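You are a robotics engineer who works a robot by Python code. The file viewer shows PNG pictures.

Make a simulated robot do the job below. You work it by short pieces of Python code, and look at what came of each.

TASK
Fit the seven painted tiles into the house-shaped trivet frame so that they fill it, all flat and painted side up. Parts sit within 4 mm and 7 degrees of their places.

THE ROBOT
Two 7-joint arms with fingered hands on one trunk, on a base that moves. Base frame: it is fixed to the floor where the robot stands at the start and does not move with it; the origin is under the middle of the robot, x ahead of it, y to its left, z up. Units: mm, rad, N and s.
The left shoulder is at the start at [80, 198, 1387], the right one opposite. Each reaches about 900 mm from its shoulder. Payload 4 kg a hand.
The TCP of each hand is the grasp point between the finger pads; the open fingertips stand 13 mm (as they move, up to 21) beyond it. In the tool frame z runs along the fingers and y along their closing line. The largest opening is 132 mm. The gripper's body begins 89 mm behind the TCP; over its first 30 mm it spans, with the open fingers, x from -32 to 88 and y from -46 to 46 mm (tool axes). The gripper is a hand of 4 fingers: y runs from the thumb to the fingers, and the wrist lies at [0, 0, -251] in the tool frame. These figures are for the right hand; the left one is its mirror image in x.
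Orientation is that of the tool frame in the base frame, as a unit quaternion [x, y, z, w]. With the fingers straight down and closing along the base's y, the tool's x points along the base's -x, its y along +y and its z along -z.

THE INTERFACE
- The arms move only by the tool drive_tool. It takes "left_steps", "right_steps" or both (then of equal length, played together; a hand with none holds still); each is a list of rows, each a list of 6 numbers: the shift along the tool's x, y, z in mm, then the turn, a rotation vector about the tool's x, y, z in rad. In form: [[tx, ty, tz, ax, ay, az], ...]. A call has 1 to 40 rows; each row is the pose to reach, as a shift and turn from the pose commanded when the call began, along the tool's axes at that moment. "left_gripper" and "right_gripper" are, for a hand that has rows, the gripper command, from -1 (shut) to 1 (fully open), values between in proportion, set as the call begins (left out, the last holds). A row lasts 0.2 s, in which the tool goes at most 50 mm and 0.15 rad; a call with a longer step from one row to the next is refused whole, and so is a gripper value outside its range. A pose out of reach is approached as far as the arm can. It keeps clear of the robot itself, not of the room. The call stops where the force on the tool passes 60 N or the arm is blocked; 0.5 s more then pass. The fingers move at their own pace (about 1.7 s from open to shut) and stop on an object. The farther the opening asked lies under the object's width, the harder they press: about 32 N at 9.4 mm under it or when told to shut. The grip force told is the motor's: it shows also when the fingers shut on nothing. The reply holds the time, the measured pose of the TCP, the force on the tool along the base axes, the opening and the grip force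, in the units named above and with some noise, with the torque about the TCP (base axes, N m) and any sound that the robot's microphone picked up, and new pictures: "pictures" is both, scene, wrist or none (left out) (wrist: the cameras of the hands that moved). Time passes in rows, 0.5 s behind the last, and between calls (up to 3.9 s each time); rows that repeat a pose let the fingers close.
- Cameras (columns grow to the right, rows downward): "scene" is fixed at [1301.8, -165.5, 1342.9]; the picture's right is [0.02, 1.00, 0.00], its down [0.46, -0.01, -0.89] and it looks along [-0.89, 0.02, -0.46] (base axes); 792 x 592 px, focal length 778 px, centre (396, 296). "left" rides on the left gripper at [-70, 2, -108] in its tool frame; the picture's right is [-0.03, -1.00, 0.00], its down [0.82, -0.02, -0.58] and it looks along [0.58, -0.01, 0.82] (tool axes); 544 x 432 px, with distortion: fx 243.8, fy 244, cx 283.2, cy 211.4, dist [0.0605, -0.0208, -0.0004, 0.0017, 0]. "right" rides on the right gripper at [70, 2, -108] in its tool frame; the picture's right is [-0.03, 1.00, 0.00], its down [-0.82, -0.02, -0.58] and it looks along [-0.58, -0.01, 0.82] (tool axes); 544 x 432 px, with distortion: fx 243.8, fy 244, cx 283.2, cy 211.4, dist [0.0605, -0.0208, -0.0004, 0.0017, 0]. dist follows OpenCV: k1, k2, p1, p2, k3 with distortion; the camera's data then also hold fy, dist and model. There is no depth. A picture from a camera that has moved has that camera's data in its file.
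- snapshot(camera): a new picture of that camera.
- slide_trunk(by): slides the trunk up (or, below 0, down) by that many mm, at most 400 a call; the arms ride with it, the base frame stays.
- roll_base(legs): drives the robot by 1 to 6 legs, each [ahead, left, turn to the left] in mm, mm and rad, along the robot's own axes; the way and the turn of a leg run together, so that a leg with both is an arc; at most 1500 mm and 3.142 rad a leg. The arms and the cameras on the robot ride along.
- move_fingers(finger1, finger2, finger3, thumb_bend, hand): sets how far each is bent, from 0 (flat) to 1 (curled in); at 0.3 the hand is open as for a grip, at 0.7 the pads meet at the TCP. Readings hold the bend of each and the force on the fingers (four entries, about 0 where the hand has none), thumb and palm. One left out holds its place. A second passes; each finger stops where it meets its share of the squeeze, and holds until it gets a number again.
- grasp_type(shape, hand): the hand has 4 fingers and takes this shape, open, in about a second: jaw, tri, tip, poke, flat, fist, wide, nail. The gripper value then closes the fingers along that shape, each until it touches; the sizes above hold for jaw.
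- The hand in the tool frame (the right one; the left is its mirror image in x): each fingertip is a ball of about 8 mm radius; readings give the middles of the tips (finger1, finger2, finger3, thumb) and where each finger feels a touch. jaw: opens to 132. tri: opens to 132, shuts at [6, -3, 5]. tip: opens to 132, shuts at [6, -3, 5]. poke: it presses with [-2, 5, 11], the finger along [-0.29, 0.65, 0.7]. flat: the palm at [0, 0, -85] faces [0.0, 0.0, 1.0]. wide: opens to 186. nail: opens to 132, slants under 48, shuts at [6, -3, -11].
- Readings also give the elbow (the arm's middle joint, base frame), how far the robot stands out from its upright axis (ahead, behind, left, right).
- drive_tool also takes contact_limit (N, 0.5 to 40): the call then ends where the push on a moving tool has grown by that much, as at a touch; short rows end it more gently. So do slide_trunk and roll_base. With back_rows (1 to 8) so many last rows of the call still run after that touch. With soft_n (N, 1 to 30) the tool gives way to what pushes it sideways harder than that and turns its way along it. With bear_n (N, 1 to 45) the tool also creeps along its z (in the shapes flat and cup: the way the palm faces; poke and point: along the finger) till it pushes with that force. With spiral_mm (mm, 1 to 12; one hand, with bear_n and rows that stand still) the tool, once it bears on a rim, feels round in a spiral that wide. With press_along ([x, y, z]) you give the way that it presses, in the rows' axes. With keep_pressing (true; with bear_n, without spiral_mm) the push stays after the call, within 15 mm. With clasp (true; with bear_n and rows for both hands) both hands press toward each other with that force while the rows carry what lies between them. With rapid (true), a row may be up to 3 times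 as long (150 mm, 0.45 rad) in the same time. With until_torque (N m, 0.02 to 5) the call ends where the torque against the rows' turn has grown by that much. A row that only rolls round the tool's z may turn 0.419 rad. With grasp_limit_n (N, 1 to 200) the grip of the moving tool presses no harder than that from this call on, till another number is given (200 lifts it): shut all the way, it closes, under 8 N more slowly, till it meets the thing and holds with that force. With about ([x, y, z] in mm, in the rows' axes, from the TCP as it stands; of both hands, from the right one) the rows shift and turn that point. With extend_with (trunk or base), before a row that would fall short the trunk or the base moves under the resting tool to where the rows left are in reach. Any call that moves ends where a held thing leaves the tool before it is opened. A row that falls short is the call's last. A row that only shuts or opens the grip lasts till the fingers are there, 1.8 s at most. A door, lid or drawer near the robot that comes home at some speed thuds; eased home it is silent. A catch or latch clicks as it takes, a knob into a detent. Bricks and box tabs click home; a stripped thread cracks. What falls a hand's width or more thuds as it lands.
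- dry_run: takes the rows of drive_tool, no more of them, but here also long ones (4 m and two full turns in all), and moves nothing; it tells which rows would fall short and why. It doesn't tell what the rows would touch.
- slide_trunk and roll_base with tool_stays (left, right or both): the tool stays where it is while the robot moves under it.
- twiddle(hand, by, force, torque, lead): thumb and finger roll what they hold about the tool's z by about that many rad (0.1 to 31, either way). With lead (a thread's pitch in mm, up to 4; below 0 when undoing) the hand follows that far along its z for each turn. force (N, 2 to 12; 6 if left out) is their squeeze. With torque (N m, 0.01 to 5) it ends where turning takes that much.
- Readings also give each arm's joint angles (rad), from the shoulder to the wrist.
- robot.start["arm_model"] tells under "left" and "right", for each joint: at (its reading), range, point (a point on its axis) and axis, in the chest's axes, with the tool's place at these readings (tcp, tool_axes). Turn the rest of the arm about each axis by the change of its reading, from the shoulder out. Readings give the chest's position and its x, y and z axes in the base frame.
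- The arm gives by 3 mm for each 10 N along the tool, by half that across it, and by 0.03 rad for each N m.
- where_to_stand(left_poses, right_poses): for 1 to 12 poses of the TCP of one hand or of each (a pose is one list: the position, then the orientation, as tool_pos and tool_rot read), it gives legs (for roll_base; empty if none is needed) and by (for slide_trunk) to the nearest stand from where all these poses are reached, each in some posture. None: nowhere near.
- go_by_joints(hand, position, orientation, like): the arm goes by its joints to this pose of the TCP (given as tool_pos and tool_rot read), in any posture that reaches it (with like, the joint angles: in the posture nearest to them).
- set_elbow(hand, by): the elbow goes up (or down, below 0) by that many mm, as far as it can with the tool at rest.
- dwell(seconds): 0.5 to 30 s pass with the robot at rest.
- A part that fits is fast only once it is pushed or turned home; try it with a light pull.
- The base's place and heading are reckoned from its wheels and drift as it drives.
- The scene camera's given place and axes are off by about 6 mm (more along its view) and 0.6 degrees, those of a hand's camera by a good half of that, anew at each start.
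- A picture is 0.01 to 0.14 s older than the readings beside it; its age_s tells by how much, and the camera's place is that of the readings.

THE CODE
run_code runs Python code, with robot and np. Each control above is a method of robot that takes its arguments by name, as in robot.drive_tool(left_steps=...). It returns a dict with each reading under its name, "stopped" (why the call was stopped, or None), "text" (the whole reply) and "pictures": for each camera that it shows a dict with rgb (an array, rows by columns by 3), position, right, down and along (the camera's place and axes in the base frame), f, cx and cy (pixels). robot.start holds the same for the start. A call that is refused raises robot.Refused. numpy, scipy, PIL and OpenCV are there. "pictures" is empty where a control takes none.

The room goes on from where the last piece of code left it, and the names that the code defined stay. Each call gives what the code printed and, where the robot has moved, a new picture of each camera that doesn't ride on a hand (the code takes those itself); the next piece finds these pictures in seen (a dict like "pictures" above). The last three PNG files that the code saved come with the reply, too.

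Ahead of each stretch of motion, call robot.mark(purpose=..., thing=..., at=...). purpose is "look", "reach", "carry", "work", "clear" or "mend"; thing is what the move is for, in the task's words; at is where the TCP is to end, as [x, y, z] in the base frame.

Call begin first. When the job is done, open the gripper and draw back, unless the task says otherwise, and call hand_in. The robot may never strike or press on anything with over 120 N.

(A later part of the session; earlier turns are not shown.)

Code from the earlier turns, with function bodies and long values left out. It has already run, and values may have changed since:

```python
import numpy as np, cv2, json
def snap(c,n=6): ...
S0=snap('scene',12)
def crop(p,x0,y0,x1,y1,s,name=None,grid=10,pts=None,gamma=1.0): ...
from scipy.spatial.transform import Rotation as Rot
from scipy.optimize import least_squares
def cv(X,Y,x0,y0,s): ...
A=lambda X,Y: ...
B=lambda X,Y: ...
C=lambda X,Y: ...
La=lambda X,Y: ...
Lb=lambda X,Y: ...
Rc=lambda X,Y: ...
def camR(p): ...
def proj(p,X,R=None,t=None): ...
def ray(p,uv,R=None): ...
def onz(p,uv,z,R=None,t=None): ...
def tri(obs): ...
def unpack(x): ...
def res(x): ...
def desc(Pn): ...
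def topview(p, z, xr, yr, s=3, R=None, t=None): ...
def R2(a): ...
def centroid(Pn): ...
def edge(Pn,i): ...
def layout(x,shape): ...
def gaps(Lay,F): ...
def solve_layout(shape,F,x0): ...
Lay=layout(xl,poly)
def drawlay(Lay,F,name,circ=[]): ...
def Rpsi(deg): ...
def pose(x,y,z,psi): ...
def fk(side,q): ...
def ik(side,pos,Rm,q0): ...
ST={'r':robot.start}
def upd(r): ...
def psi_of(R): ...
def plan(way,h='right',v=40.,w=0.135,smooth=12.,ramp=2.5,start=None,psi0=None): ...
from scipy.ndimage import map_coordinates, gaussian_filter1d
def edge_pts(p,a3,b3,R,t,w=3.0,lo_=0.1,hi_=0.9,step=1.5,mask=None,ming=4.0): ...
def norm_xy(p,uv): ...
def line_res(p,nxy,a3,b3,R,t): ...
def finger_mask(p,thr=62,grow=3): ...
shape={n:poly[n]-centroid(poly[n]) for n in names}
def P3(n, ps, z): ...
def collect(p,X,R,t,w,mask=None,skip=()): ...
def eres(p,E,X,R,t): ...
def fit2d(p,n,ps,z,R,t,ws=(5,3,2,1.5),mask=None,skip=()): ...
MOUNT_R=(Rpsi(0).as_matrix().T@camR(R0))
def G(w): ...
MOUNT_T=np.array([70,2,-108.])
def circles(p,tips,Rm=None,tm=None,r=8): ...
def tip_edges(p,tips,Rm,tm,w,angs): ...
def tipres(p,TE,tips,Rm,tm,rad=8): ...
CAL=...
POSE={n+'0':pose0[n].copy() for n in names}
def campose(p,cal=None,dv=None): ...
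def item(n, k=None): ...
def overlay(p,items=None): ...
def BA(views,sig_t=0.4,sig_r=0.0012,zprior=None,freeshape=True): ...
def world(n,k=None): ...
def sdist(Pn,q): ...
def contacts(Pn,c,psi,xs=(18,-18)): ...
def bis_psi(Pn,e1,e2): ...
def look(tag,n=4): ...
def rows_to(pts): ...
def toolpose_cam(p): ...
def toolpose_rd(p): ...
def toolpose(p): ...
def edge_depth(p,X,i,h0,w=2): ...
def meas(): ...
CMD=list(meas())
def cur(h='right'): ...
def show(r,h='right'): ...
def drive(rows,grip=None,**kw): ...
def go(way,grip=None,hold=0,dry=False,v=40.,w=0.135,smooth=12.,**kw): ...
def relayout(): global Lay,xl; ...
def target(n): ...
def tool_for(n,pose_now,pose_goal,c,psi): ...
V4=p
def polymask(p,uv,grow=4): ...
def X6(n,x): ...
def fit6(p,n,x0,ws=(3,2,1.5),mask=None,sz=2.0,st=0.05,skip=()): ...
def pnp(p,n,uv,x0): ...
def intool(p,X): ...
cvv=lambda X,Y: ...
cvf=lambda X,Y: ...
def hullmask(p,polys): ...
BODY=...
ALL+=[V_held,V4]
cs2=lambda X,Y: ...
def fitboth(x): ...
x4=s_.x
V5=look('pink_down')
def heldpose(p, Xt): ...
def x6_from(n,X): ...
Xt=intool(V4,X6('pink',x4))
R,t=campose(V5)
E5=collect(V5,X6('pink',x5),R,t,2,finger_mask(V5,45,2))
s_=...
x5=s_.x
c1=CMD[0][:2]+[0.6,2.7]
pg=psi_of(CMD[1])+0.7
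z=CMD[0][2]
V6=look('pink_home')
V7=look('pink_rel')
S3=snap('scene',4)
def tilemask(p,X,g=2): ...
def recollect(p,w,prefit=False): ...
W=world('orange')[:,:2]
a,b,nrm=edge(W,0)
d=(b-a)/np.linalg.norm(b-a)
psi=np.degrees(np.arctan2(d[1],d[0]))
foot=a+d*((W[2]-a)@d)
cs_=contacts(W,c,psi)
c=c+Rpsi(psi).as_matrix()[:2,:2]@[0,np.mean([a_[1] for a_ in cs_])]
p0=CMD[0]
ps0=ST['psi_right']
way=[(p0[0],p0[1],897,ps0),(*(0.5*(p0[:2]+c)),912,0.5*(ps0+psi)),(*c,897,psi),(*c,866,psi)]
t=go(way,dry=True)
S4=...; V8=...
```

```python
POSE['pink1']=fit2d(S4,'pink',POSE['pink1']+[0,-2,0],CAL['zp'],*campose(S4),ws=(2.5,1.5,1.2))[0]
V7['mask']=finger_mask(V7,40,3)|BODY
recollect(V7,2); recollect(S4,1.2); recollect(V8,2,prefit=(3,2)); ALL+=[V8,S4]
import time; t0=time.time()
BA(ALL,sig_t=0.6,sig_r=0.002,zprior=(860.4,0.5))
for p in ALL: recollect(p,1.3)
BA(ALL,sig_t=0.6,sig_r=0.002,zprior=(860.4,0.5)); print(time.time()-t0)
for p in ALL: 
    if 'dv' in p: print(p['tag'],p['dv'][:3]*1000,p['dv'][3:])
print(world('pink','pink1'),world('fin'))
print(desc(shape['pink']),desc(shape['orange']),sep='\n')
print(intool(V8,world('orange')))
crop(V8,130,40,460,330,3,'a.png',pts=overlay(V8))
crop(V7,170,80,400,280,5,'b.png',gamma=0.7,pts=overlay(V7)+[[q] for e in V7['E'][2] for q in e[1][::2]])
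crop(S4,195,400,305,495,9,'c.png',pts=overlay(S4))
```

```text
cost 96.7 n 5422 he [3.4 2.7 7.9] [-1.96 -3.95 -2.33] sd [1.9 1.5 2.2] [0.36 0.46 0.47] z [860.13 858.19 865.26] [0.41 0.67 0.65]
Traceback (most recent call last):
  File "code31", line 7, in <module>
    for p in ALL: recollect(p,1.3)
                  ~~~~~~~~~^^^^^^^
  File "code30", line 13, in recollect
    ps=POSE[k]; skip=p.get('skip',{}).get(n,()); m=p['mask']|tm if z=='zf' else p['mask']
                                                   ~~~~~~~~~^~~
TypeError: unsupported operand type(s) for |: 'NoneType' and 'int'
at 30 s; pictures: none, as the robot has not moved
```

```python
S0['mask']=np.zeros(S0['rgb'].shape[:2],bool)
t0=time.time()
for p in ALL: recollect(p,1.3)
BA(ALL,sig_t=0.6,sig_r=0.002,zprior=(860.4,0.5)); print(time.time()-t0)
for p in ALL: 
    if 'dv' in p: print(p['tag'],p['dv'][:3]*1000,p['dv'][3:])
print(world('pink','pink1'),world('fin'))
print(desc(shape['pink']),desc(shape['orange']),sep='\n')
print(intool(V8,world('orange')))
crop(V8,130,40,460,330,3,'a.png',pts=overlay(V8))
crop(V7,170,80,400,280,5,'b.png',gamma=0.7,pts=overlay(V7)+[[q] for e in V7['E'][2] for q in e[1][::2]])
crop(S4,195,400,305,495,9,'c.png',pts=overlay(S4))
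```

```text
cost 90.3 n 5391 he [3.2 2.4 7.5] [-1.99 -4.03 -2.29] sd [1.9 1.5 2.2] [0.36 0.46 0.47] z [860.11 857.95 865.04] [0.41 0.67 0.65]
50.60263633728027
r2 [-0.75  0.55 -0.29] [ 0.02 -0.47  0.2 ]
pink_pre [-0.03  0.64 -1.  ] [-0.49  0.35 -0.11]
pink_low [0.   0.15 0.08] [ 0.25  0.23 -0.17]
pink_touch [-0.16  0.2  -0.33] [ 0.44 -0.35  0.16]
pink_held2 [ 0.12 -0.17 -0.38] [0.27 0.04 0.24]
pink_over [-0.46  0.16  0.04] [-0.18  0.24 -0.03]
pink_down [-0.79 -0.73 -0.56] [-0.27 -0.31  0.35]
pink_rel [-0.33  0.44  0.44] [ 0.29  0.32 -0.09]
orange_low [-0.46  0.51  1.14] [-0.39 -0.08 -0.15]
[[ 668.84 -281.93  865.04]
 [ 716.88 -281.65  865.04]
 [ 716.81 -327.45  865.04]
 [ 684.62 -330.22  865.04]] [[ 717.08 -431.66  857.95]
 [ 621.81 -431.31  857.95]
 [ 561.17 -356.03  857.95]
 [ 621.84 -280.98  857.95]
 [ 717.25 -281.03  857.95]]
len [48.05 45.8  32.3  50.8 ] dir [ 114.48   24.05  -60.93 -137.75] ang [ 72.23  89.57  95.02 103.18] area -1899
len [91.89 60.62 64.  ] dir [  60.67  -75.4  -160.42] ang [41.09 43.93 94.98] area -1932
[[ 46.52  13.78   5.54]
 [-45.36  13.64   5.14]
 [ -1.64 -28.35   5.35]]
at 30 s; pictures: a.png, b.png, c.png
```

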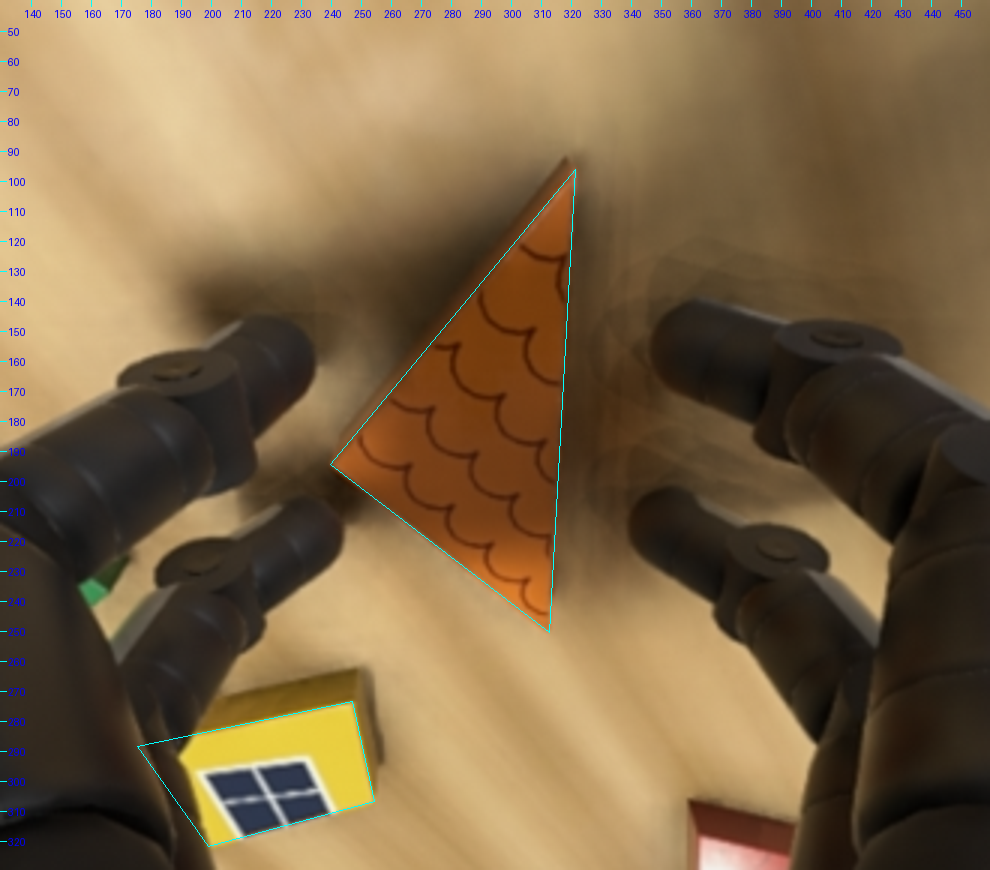

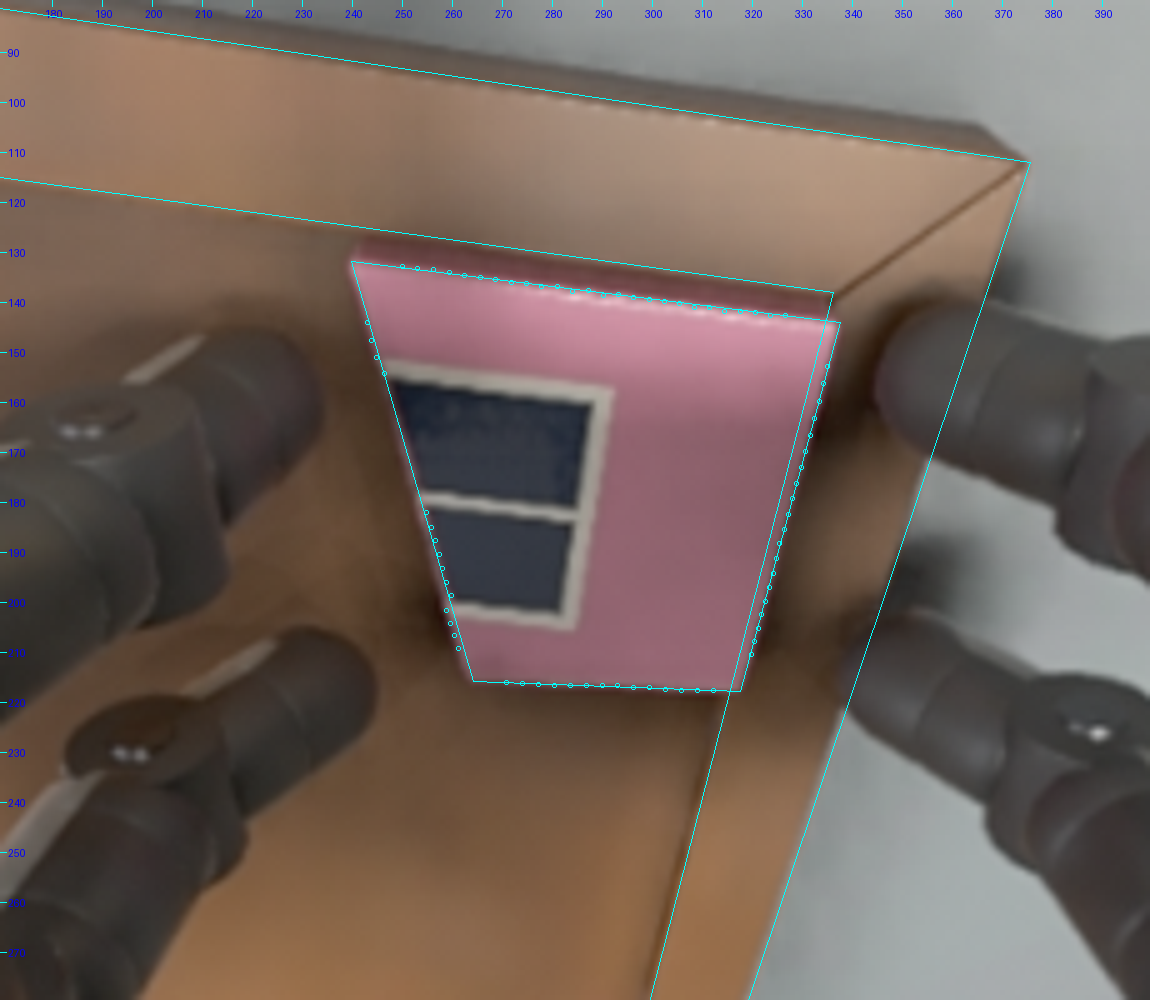

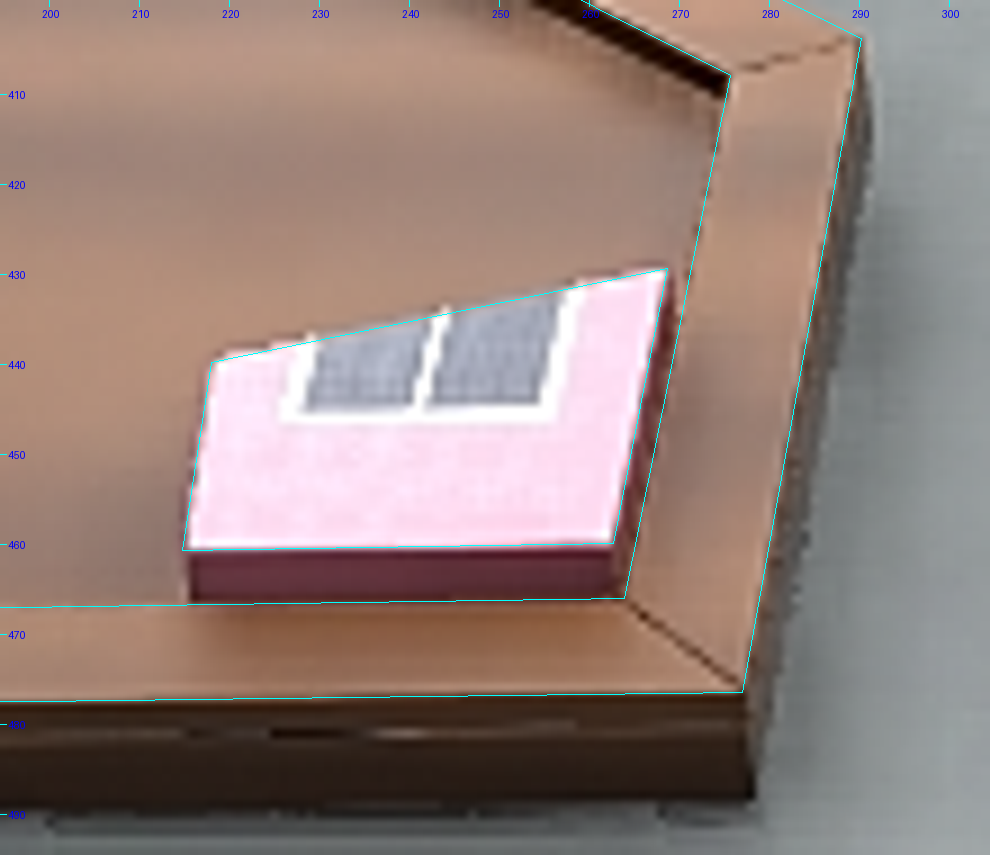

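```python
robot.mark(purpose='reach',thing='orange roof tile',at=[554.5,-66.5,863.7])
row=[-0.7,-0.5,2.2,0,0,0]
r=drive([row]*7,grip=-1,grasp_limit_n=4)
V9=look('orange_held'); V9['items']=[item('orange'),item('yellow')]
crop(V9,130,40,460,330,3,'a.png',pts=overlay(V9))
```

```text
t 32.0 stop None 
  pos [553.3  -67.71 862.48] cmd [554.79 -66.55 863.8 ] read [552.5, -68.1, 862.2] psi 60.64 tilt [-1.2 -3.9] F [0.1, -1.0, 0.1] w 23.3 g 4.0 q7 -0.251 chestz 1309.2 
  tips [[18.1, 21.3, 4.2], [-18.6, 20.8, 4.7], [-18.2, -20.1, 4.6], [18.9, -17.1, 5.2]] [0.62, 0.62, 0.63, 0.64] [3.2, 3.2, 3.2, 0.1, 3.0, 0.0]
   right_touch: [[18.1, 15.1, 5.0], [-18.7, 14.8, 4.8], [-13.8, -14.8, 4.4], [14.9, -13.4, 5.5]]
at 32 s; pictures: scene, a.png
```

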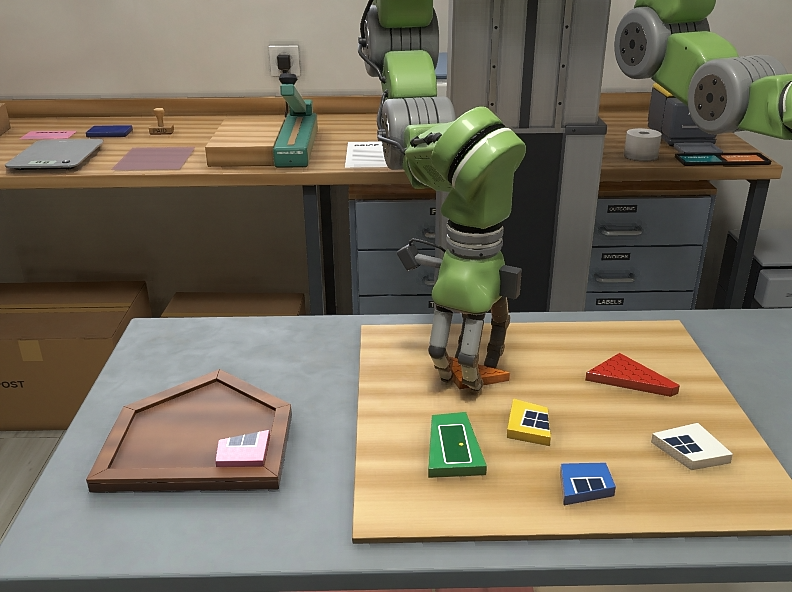

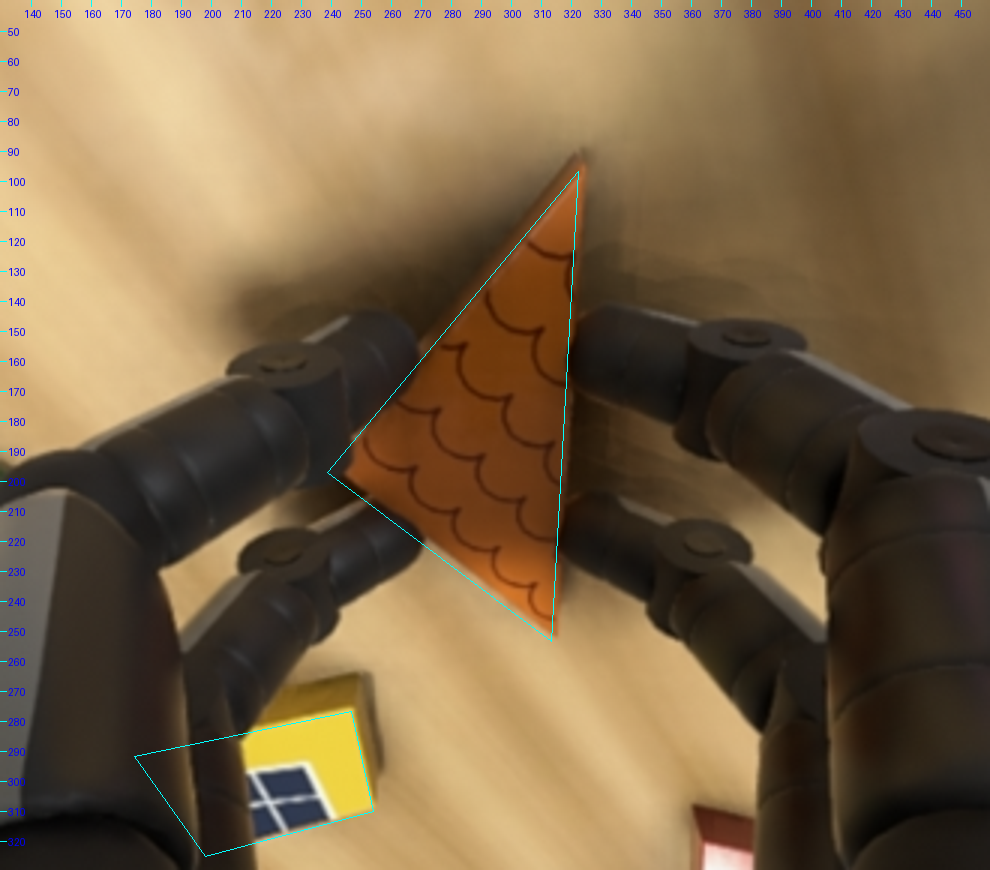

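```python
def viewtool(p):
    Rt,tt=toolpose(p); dv=p.get('dv',np.zeros(6)); return Rot.from_rotvec(dv[:3]).as_matrix()@Rt,tt+dv[3:]
def tool_goal(n,Xt,goal):
    # tool xy, psi that put the tool-frame outline Xt on the goal outline
    Gw=P3(n,goal,0)[:,:2]
    f=lambda x:((Xt@Rpsi(x[2]).as_matrix().T)[:,:2]+x[:2]-Gw).ravel()
    best=min((least_squares(f,np.r_[Gw.mean(0),a]) for a in(-120,0,120)),key=lambda s_:s_.cost)
    return best.x[:2],(best.x[2]+180)%360-180
print(relayout()); print(*gaps(Lay,world('fin')[:,:2]),sep='\n')
ps,E,e=fit2d(V9,'orange',POSE['orange0'],CAL['zt'],*campose(V9),ws=(4,2.5,1.5),mask=finger_mask(V9,40,2))
Xt=intool(V9,P3('orange',ps,CAL['zt'])); print(Xt,e)
cg,pg=tool_goal('orange',Xt,target('orange')); print(cg,pg)
nrm=edge(world('fin')[:,:2],2)[2]; ch=cg-1.5*nrm
p0=CMD[0]; ps0=ST['psi_right']
way=[(p0[0],p0[1],890,ps0),(*(0.5*(p0[:2]+ch)),900,0.5*(ps0+pg)),(*ch,893,pg),(*ch,879,pg)]
t=go(way,dry=True)
if 'every row' in t:
    robot.mark(purpose='carry',thing='orange roof tile',at=[*cg,872])
    r=go(way)
    V10=look('orange_over'); V10['items']=[item('fin'),item('fout'),item('pink','pink1')]
    crop(V10,60,20,460,330,3,'a.png',pts=overlay(V10)+[proj(V10,heldpose(V10,Xt),*campose(V10))],gamma=0.7)
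    S5=snap('scene',4)
    crop(S5,170,330,310,480,7,'c.png',pts=[proj(S5,heldpose(V10,Xt),*campose(S5))])
```

```text
[0.37 2.02]
[ 0.45  0.5   0.28  0.05  0.22  0.9   0.36  0.17  0.45  0.51 -0.03  0.64  0.23  0.35  0.32  0.57  0.52  0.45  0.39  0.12]
[2.   2.18 2.16 1.74 1.64 2.28 1.96 1.87 2.04 2.19 2.09 2.12 2.08 1.76 2.01 2.18 1.94 2.23 2.17 1.69]
[[ 47.68  14.88   2.55]
 [-44.2   15.06   2.18]
 [ -0.63 -27.09   2.39]] 0.2543467663063284
[ 604.3  -327.25] 50.89867667531027
11 every row is in reach
t 35.4 stop None 
  pos [ 605.52 -329.52  878.64] cmd [ 605.47 -328.19  879.  ] read [604.1, -330.3, 879.1] psi 50.95 tilt [0.6 0.2] F [0.3, -0.3, -0.4] w 23.1 g 3.6 q7 -0.627 chestz 1310.7 
  tips [[18.1, 21.3, 4.2], [-18.6, 20.8, 4.7], [-18.2, -20.1, 4.6], [18.9, -17.1, 5.2]] [0.62, 0.62, 0.63, 0.64] [3.3, 3.4, 3.8, 0.0, 3.3, 0.0]
   right_touch: [[18.0, 15.2, 5.8], [-17.9, 15.3, 4.1], [-14.0, -15.5, 4.5], [15.4, -12.8, 5.0]]
at 35 s; pictures: scene, a.png, c.png
```

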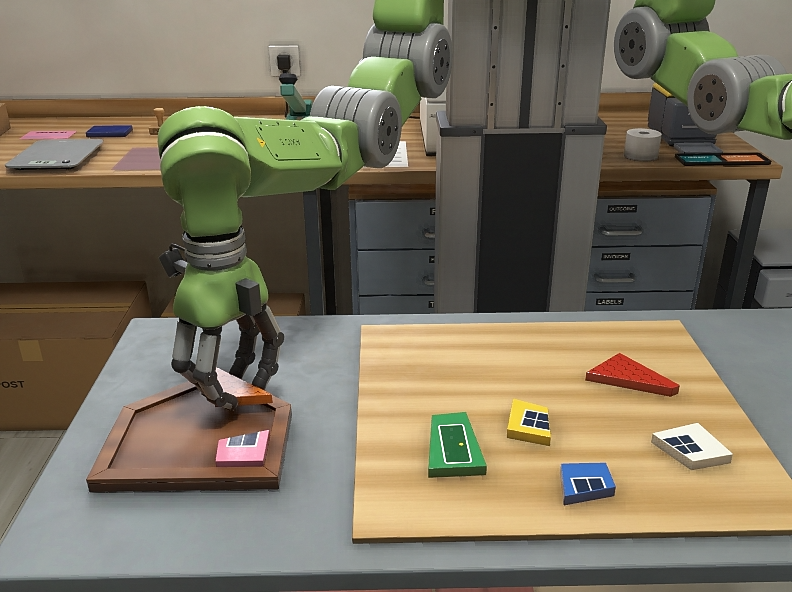

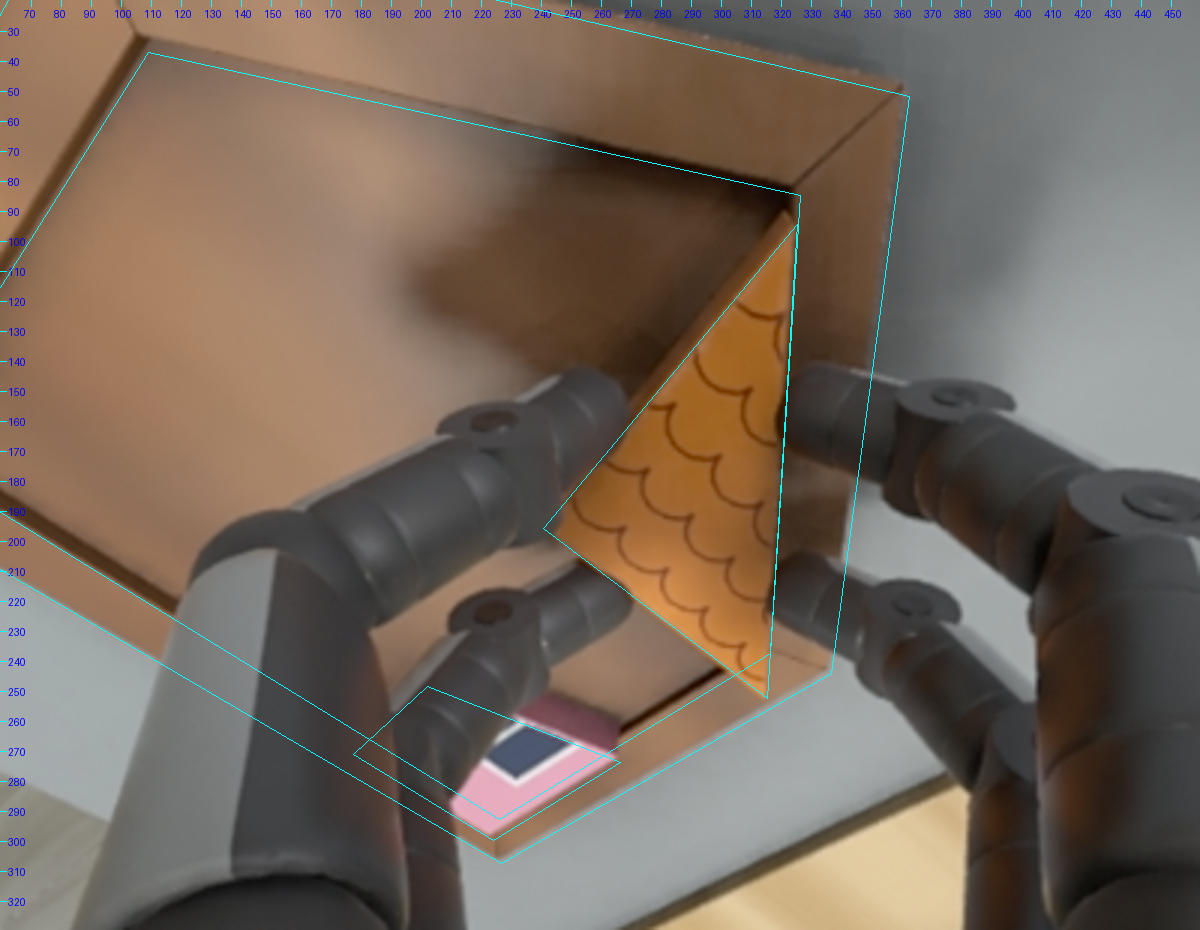

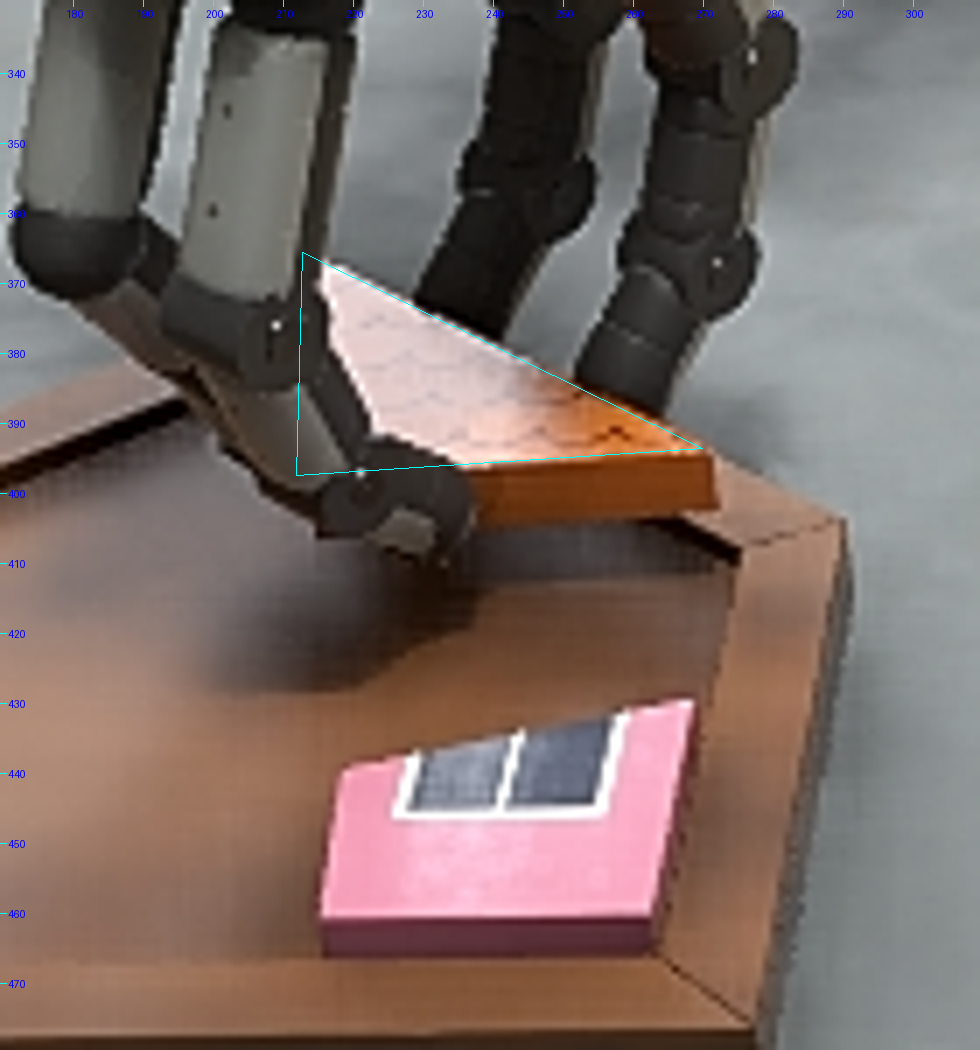

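```python
def edge_pts(p,a3,b3,R,t,w=3.0,lo_=0.08,hi_=0.92,step=1.5,mask=None,ming=2.5,dark=None):
    ua,ub=proj(p,np.array([a3,b3]),R,t); L=min(np.linalg.norm(ub-ua),500)
    n=max(3,int(L*(hi_-lo_)/step)); f=np.linspace(lo_,hi_,n)
    X=a3+f[:,None]*(b3-a3); Y=(X-t)@R
    keep=(Y[:,2]>20)&(np.hypot(Y[:,0],Y[:,1])<1.5*Y[:,2])
    X=X[keep]; f=f[keep]
    if len(X)<3: return np.zeros((0,2)),f[:0]
    U=proj(p,X,R,t); U2=proj(p,X+0.01*(b3-a3),R,t); T=U2-U; T/=np.linalg.norm(T,axis=1)[:,None]; Nn=np.c_[-T[:,1],T[:,0]]
    if dark is not None:
        D=proj(p,X+0.5*dark,R,t)-U; Nn=Nn*np.sign((D*Nn).sum(1))[:,None]
    ds=np.arange(-w-1,w+1.01,0.125)
    H,Wd=p['rgb'].shape[:2]
    ok=(U[:,0]>w+3)&(U[:,0]<Wd-w-4)&(U[:,1]>w+3)&(U[:,1]<H-w-4)
    if mask is not None:
        ui=np.clip(U.round().astype(int),0,[Wd-1,H-1]); ok&=~mask[ui[:,1],ui[:,0]]
    if ok.sum()<3: return np.zeros((0,2)),f[:0]
    U,T,Nn,f=U[ok],T[ok],Nn[ok],f[ok]
    if 'spl' not in p:
        from scipy.ndimage import spline_filter
        p['spl']=[spline_filter(p['rgb'][:,:,c].astype(float),3) for c in range(3)]
    prof=0
    for o in (-0.7,0,0.7):
        Q=U[:,None,:]+ds[None,:,None]*Nn[:,None,:]+o*T[:,None,:]
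        prof=prof+np.stack([map_coordinates(p['spl'][c],[Q[...,1],Q[...,0]],order=3,prefilter=False,mode='nearest') for c in range(3)],-1)/3
    gr=gaussian_filter1d(prof,3,axis=1,order=1)*8; g=np.linalg.norm(gr,axis=2)
    out=[];fo=[]
    for i in range(len(U)):
        gi=g[i]; pk=[k for k in range(8,len(ds)-8) if gi[k]>=gi[k-1] and gi[k]>gi[k+1] and gi[k]>ming and (dark is None or gr[i,k].sum()<0)]
        if not pk: continue
        k=max(pk,key=lambda k:gi[k]*np.exp(-0.5*(ds[k]/(0.7*w))**2))
        d=ds[k]+0.125*0.5*(gi[k-1]-gi[k+1])/(gi[k-1]-2*gi[k]+gi[k+1])
        out.append(U[i]+d*Nn[i]); fo.append(f[i])
    return np.array(out).reshape(-1,2),np.array(fo)
def collect(p,X,R,t,w,mask=None,skip=()):
    E=[]; inner=len(X)==5 and np.linalg.norm(X[4]-X[0])<165
    for i in range(len(X)):
        if i in skip: continue
        a,b=X[i],X[(i+1)%len(X)]; nn=np.r_[edge(X[:,:2],i)[2],0]*(-1 if inner else 1)
        v=t-0.5*(a+b); vis=nn@v/np.linalg.norm(v)>0.08
        uv,f=edge_pts(p,a,b,R,t,w,mask=mask,dark=nn if (vis or inner) else None)
        if len(uv)>=3: E.append((i,uv,norm_xy(p,uv)))
    return E
def localize(p,ws=(6,3.5,2,1.5),st=1.2,sr=0.003):
    for w in ws:
        recollect(p,w)
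        def f(dv):
            R,t=campose(p,dv=dv); r=[]
            for (n,k,z),E in zip(p['items'],p['E']):
                X=P3(n,POSE[k],CAL[z])
                for i,uv,nx in E:
                    e=line_res(p,nx,X[i],X[(i+1)%len(X)],R,t); r.append(np.sign(e)*np.sqrt(np.log1p((e/(0.25*w))**2))*np.sqrt(min(1,6/len(nx))))
            return np.concatenate(r+[dv[:3]/sr,dv[3:]/st])
        p['dv']=least_squares(f,p.get('dv',np.zeros(6)),x_scale=[.003]*3+[1]*3).x
    R,t=campose(p); tt=viewtool(p)
    print('dv',p['dv'][:3]*1000,p['dv'][3:],'tool',tt[1],'psi %.2f'%psi_of(Rot.from_matrix(tt[0])))
    print('  res',{n:{i:round(float(np.median(eres(p,[(i,uv,nx)],P3(n,POSE[k],CAL[z]),R,t))),2) for i,uv,nx in E} for (n,k,z),E in zip(p['items'],p['E'])})
def fitheld(p,n,Xt,ws=(3,2,1.5),sz=0.7,st=0.015,thr=40,skip=()):
    x0=x6_from(n,heldpose(p,Xt)); x=x0.copy(); R,t=campose(p); m=finger_mask(p,thr,2)
    for w in ws:
        E=collect(p,X6(n,x),R,t,w,m,skip)
        x=least_squares(lambda y:np.r_[eres(p,E,X6(n,y),R,t)*0.35,0.2*(y[3]-x0[3])/sz,0.2*(y[4:]-x0[4:])/st,0.2*(y[:2]-x0[:2])/3],x,loss='soft_l1',f_scale=0.15,x_scale=[1,1,.03,1,.03,.03]).x
    X=X6(n,x); print('held res',{i:round(float(np.median(eres(p,[(i,uv,nx)],X,R,t))),2) for i,uv,nx in E}); p['Eh']=E
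    return X
def epts(p): return [[q] for E in p['E']+[p.get('Eh',[])] for e in E for q in e[1][::2]]
V10['mask']=finger_mask(V10,50,4)|BODY|tilemask(V10,heldpose(V10,Xt),3)
localize(V10)
X=fitheld(V10,'orange',Xt); print(X,intool(V10,X),P3('orange',target('orange'),0),sep='\n')
crop(V10,0,0,400,330,3,'a.png',pts=overlay(V10)+[proj(V10,X,*campose(V10))]+epts(V10),gamma=0.7)
crop(S5,170,330,310,480,7,'c.png',pts=[proj(S5,X,*campose(S5))])
```

```text
dv [0.03 3.09 0.3 ] [0.78 2.11 0.24] tool [ 606.3  -327.4   878.87] psi 50.97
  res {'fin': {0: -0.18, 1: -0.25, 3: 0.05, 4: -0.01}, 'fout': {0: 0.1, 1: 0.39, 2: 0.15, 3: -0.4, 4: -0.03}, 'pink': {0: -0.08, 1: -0.0, 3: -0.46}}
held res {0: 0.05, 1: -0.03, 2: -0.0}
[[ 564.87 -353.77  869.64]
 [ 623.23 -283.09  876.14]
 [ 627.71 -343.55  876.1 ]]
[[ 46.56  15.56   9.33]
 [-45.08  14.74   2.7 ]
 [ -0.94 -26.81   2.72]]
[[ 562.68 -354.87    0.  ]
 [ 620.5  -283.45    0.  ]
 [ 625.72 -343.84    0.  ]]
at 35 s; pictures: a.png, c.png
```

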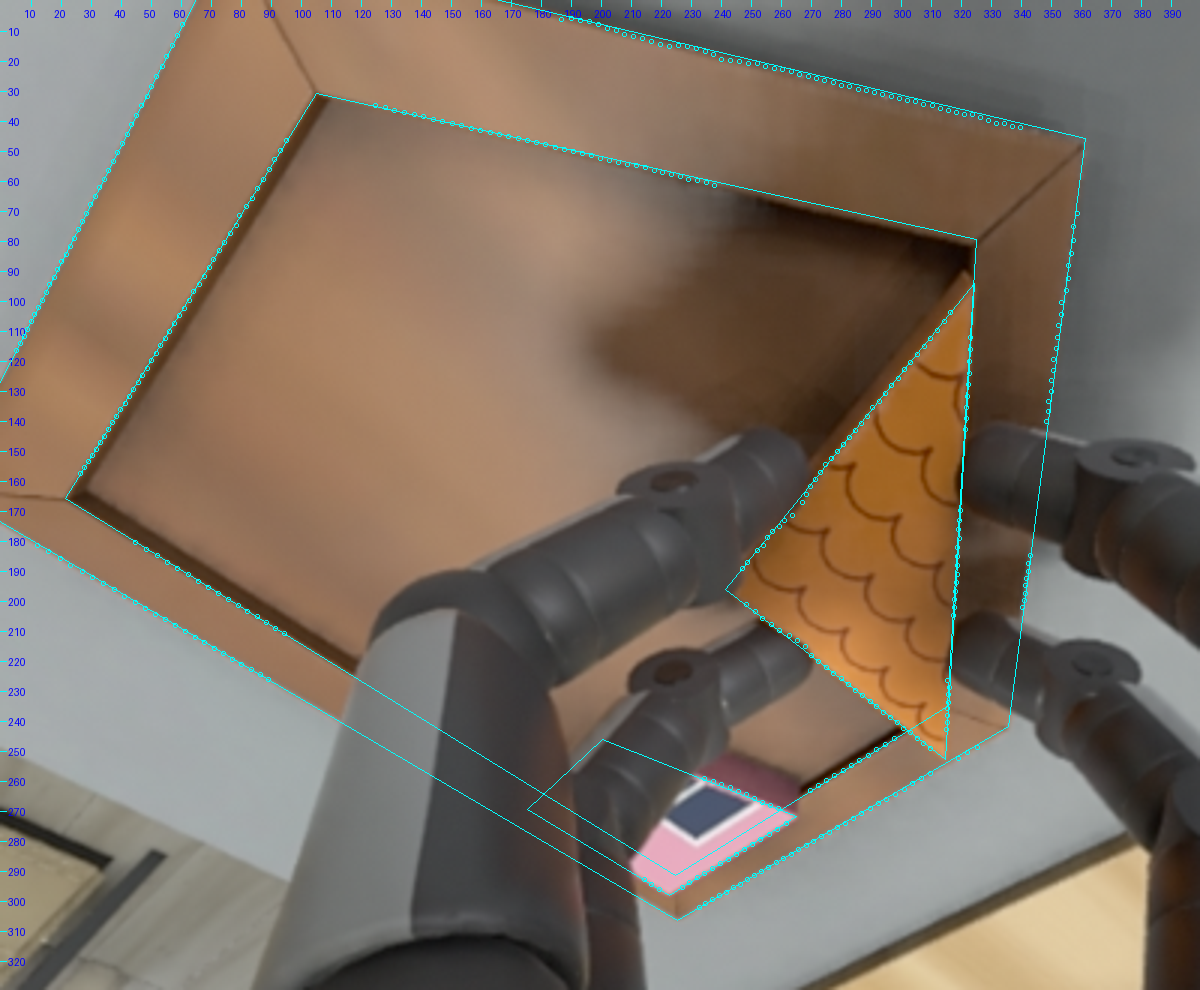

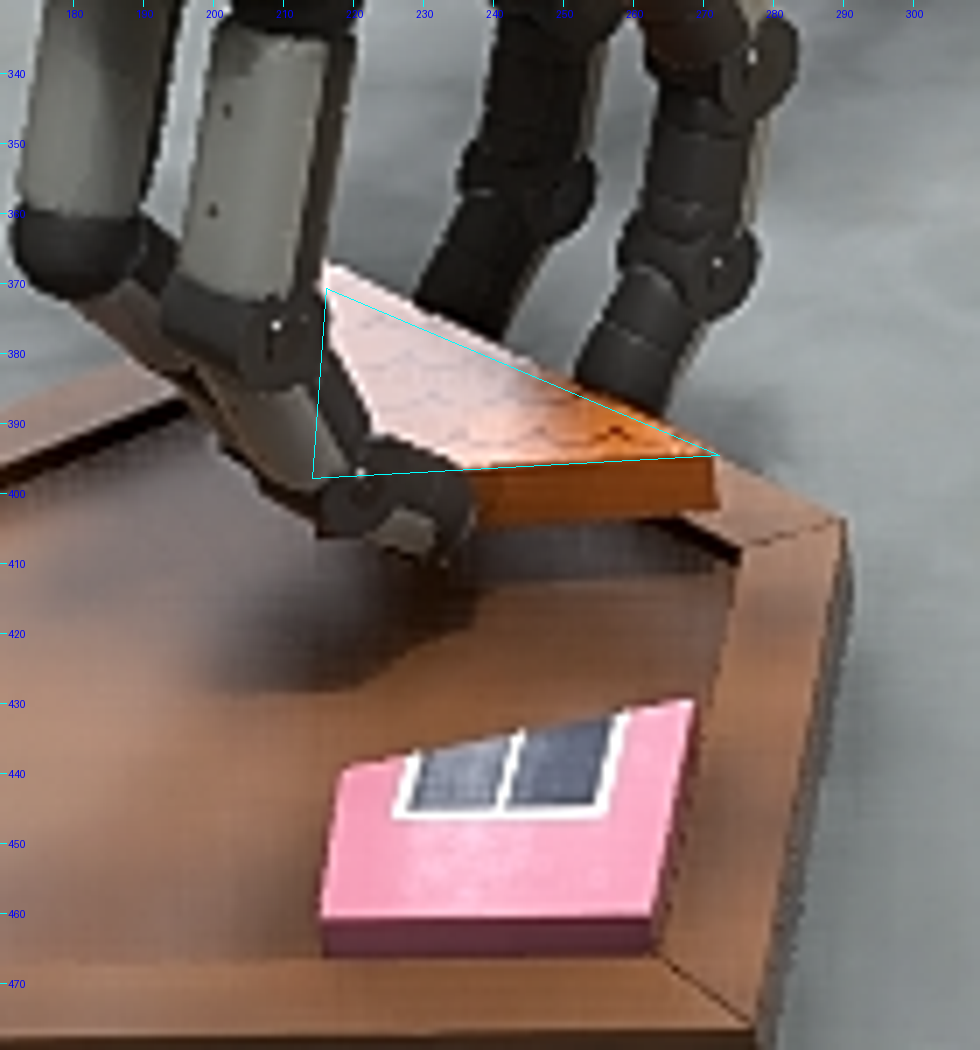

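```python
def robres(e,s,cap=6): return np.sign(e)*np.sqrt(np.log1p((e/s)**2))*np.sqrt(min(1,cap/len(e)))
def fitheld(p,n,Xt,S=None,ws=(3,2,1.5),sz=0.6,st=0.012,sxy=3,thr=40,skip=(),sskip=()):
    x0=x6_from(n,heldpose(p,Xt)); x=x0.copy(); R,t=campose(p); m=finger_mask(p,thr,2)
    for w in ws:
        E=collect(p,X6(n,x),R,t,w,m,skip)
        Es=[]
        if S is not None: Rs,ts=campose(S); Es=collect(S,X6(n,x),Rs,ts,min(w,1.8),None,sskip)
        def f(y):
            X=X6(n,y)
            return np.concatenate([robres(eres(p,[e],X,R,t),0.25*w) for e in E]+[robres(eres(S,[e],X,Rs,ts),0.35,3) for e in Es]+[[(y[3]-x0[3])/sz],(y[4:]-x0[4:])/st,(y[:2]-x0[:2])/sxy])
        x=least_squares(f,x,x_scale=[1,1,.03,1,.03,.03]).x
    X=X6(n,x); print('held res',{e[0]:round(float(np.median(eres(p,[e],X,R,t))),2) for e in E},{e[0]:round(float(np.median(eres(S,[e],X,Rs,ts))),2) for e in Es}); p['Eh']=E
    return X
def clear(X,others):
    # signed clearance of outline X (xy) to the frame's walls and placed tiles
    F=world('fin')[:,:2]; out={}
    for f in range(5):
        a,b,nn=edge(F,f); d=(a-X[:,:2])@nn
        if d.min()<6: out['wall%d'%f]=np.sort(d)[:2].round(1).tolist()
    return out
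X=fitheld(V10,'orange',Xt,S5,sskip=(2,)); print(X,intool(V10,X),P3('orange',target('orange'),0),clear(X,[]),sep='\n')
crop(S5,170,330,310,480,7,'c.png',pts=[proj(S5,X,*campose(S5))])
```

```text
held res {0: 0.13, 1: 0.06, 2: 0.17} {0: 0.0, 1: 0.13}
[[ 564.98 -355.06  876.05]
 [ 622.85 -283.68  876.63]
 [ 628.02 -344.08  876.18]]
[[ 47.51  14.68   2.92]
 [-44.38  14.67   2.21]
 [ -0.72 -27.38   2.64]]
[[ 562.68 -354.87    0.  ]
 [ 620.5  -283.45    0.  ]
 [ 625.72 -343.84    0.  ]]
{'wall1': [3.6, 59.6], 'wall2': [2.4, 2.5], 'wall3': [2.7, 63.1]}
at 35 s; pictures: c.png
```

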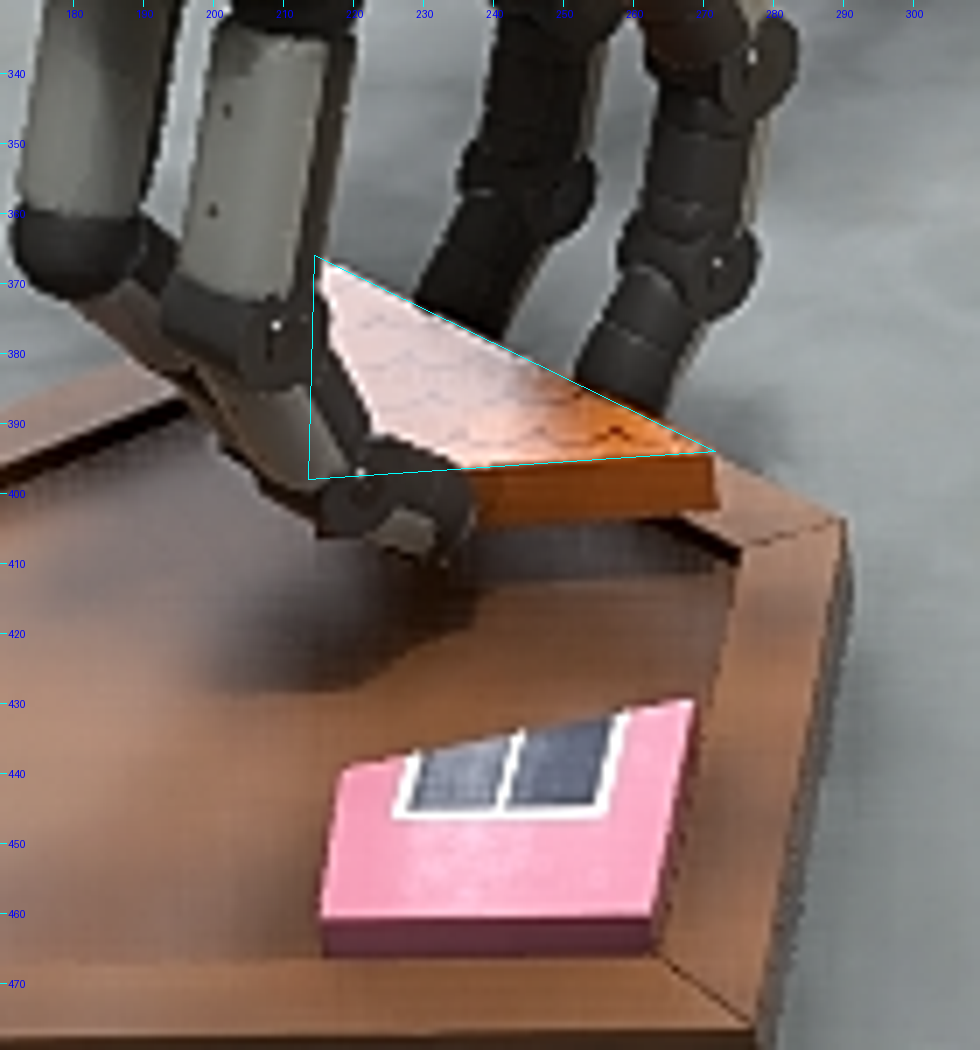

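```python
Xt=intool(V10,X)
def shift_rows(d,dpsi=0,fr=(0.35,0.7,0.9,1.0),frz=None):
    p0,R0_=cur(); ps=psi_of(R0_); frz=frz or fr
    return rows_to([(p0[0]+d[0]*a,p0[1]+d[1]*a,p0[2]+d[2]*b,ps+dpsi*a) for a,b in zip(fr,frz)])
def place_look(tag,n,Xt,placed,box=(120,40,440,320),sbox=(75,340,305,500),sskip=(),skip=()):
    p=look(tag); p['items']=[item('fin'),item('fout')]+[item(m,m+'1') for m in placed]
    p['mask']=finger_mask(p,45,4)|BODY|tilemask(p,heldpose(p,Xt),3)
    localize(p); S=snap('scene',4); S['tag']=tag
    X=fitheld(p,n,Xt,S,sskip=sskip,skip=skip); T=P3(n,target(n),0)[:,:2]
    print('X',X.round(1).tolist(),'\nin tool',intool(p,X).round(1).tolist(),'\ntarget-X',(T-X[:,:2]).round(1).tolist(),clear(X,[]))
    crop(p,*box,4,'a.png',pts=overlay(p)+[proj(p,X,*campose(p))],gamma=0.7)
    crop(S,*sbox,5,'c.png',pts=[proj(S,X,*campose(S))])
    return p,S,X
r=drive(shift_rows([-1.8,0.2,-7.0],fr=(0.5,0.9,1,1),frz=(0.35,0.7,0.9,1)),contact_limit=2.5)
V11,S6,X=place_look('orange_down','orange',Xt,['pink'],sskip=(2,))
```

```text
t 36.4 stop None 
  pos [ 602.94 -328.19  872.63] cmd [ 603.67 -327.99  872.  ] read [602.1, -327.2, 872.6] psi 50.92 tilt [0.5 0.7] F [-0.9, -0.3, 1.1] w 23.0 g 3.6 q7 -0.618 chestz 1310.7 
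  tips [[18.1, 21.3, 4.2], [-19.0, 22.2, 4.6], [-17.6, -18.6, 4.8], [18.1, -18.0, 4.6]] [0.62, 0.62, 0.63, 0.64] [4.1, 4.5, 3.7, 0.1, 4.4, 0.0]
   right_touch: [[18.7, 16.0, 7.2], [-17.4, 16.5, 8.2], [-14.6, -15.6, 5.2], [13.2, -12.6, 4.8]]
dv [0.37 2.58 1.42] [ 1.19  1.25 -0.11] tool [ 604.13 -326.94  872.52] psi 51.00
  res {'fin': {0: -0.18, 1: -0.24, 3: 0.06, 4: 0.02}, 'fout': {0: 0.05, 1: 0.2, 2: 0.11, 3: -0.38, 4: -0.05}, 'pink': {0: -0.08, 1: 0.03, 3: -0.59}}
held res {0: -0.0, 1: 0.01, 2: 0.09} {0: 0.19, 1: 0.05}
X [[562.8, -354.3, 869.3], [620.2, -282.5, 869.7], [625.8, -342.9, 869.7]] 
in tool [[47.2, 14.9, 3.3], [-44.7, 15.4, 2.8], [-1.2, -26.9, 2.8]] 
target-X [[-0.1, -0.6], [0.3, -0.9], [-0.1, -1.0]] {'wall1': [2.4, 58.6], 'wall2': [-0.3, 0.2], 'wall3': [1.5, 61.9]}
at 36 s; pictures: scene, a.png, c.png
```

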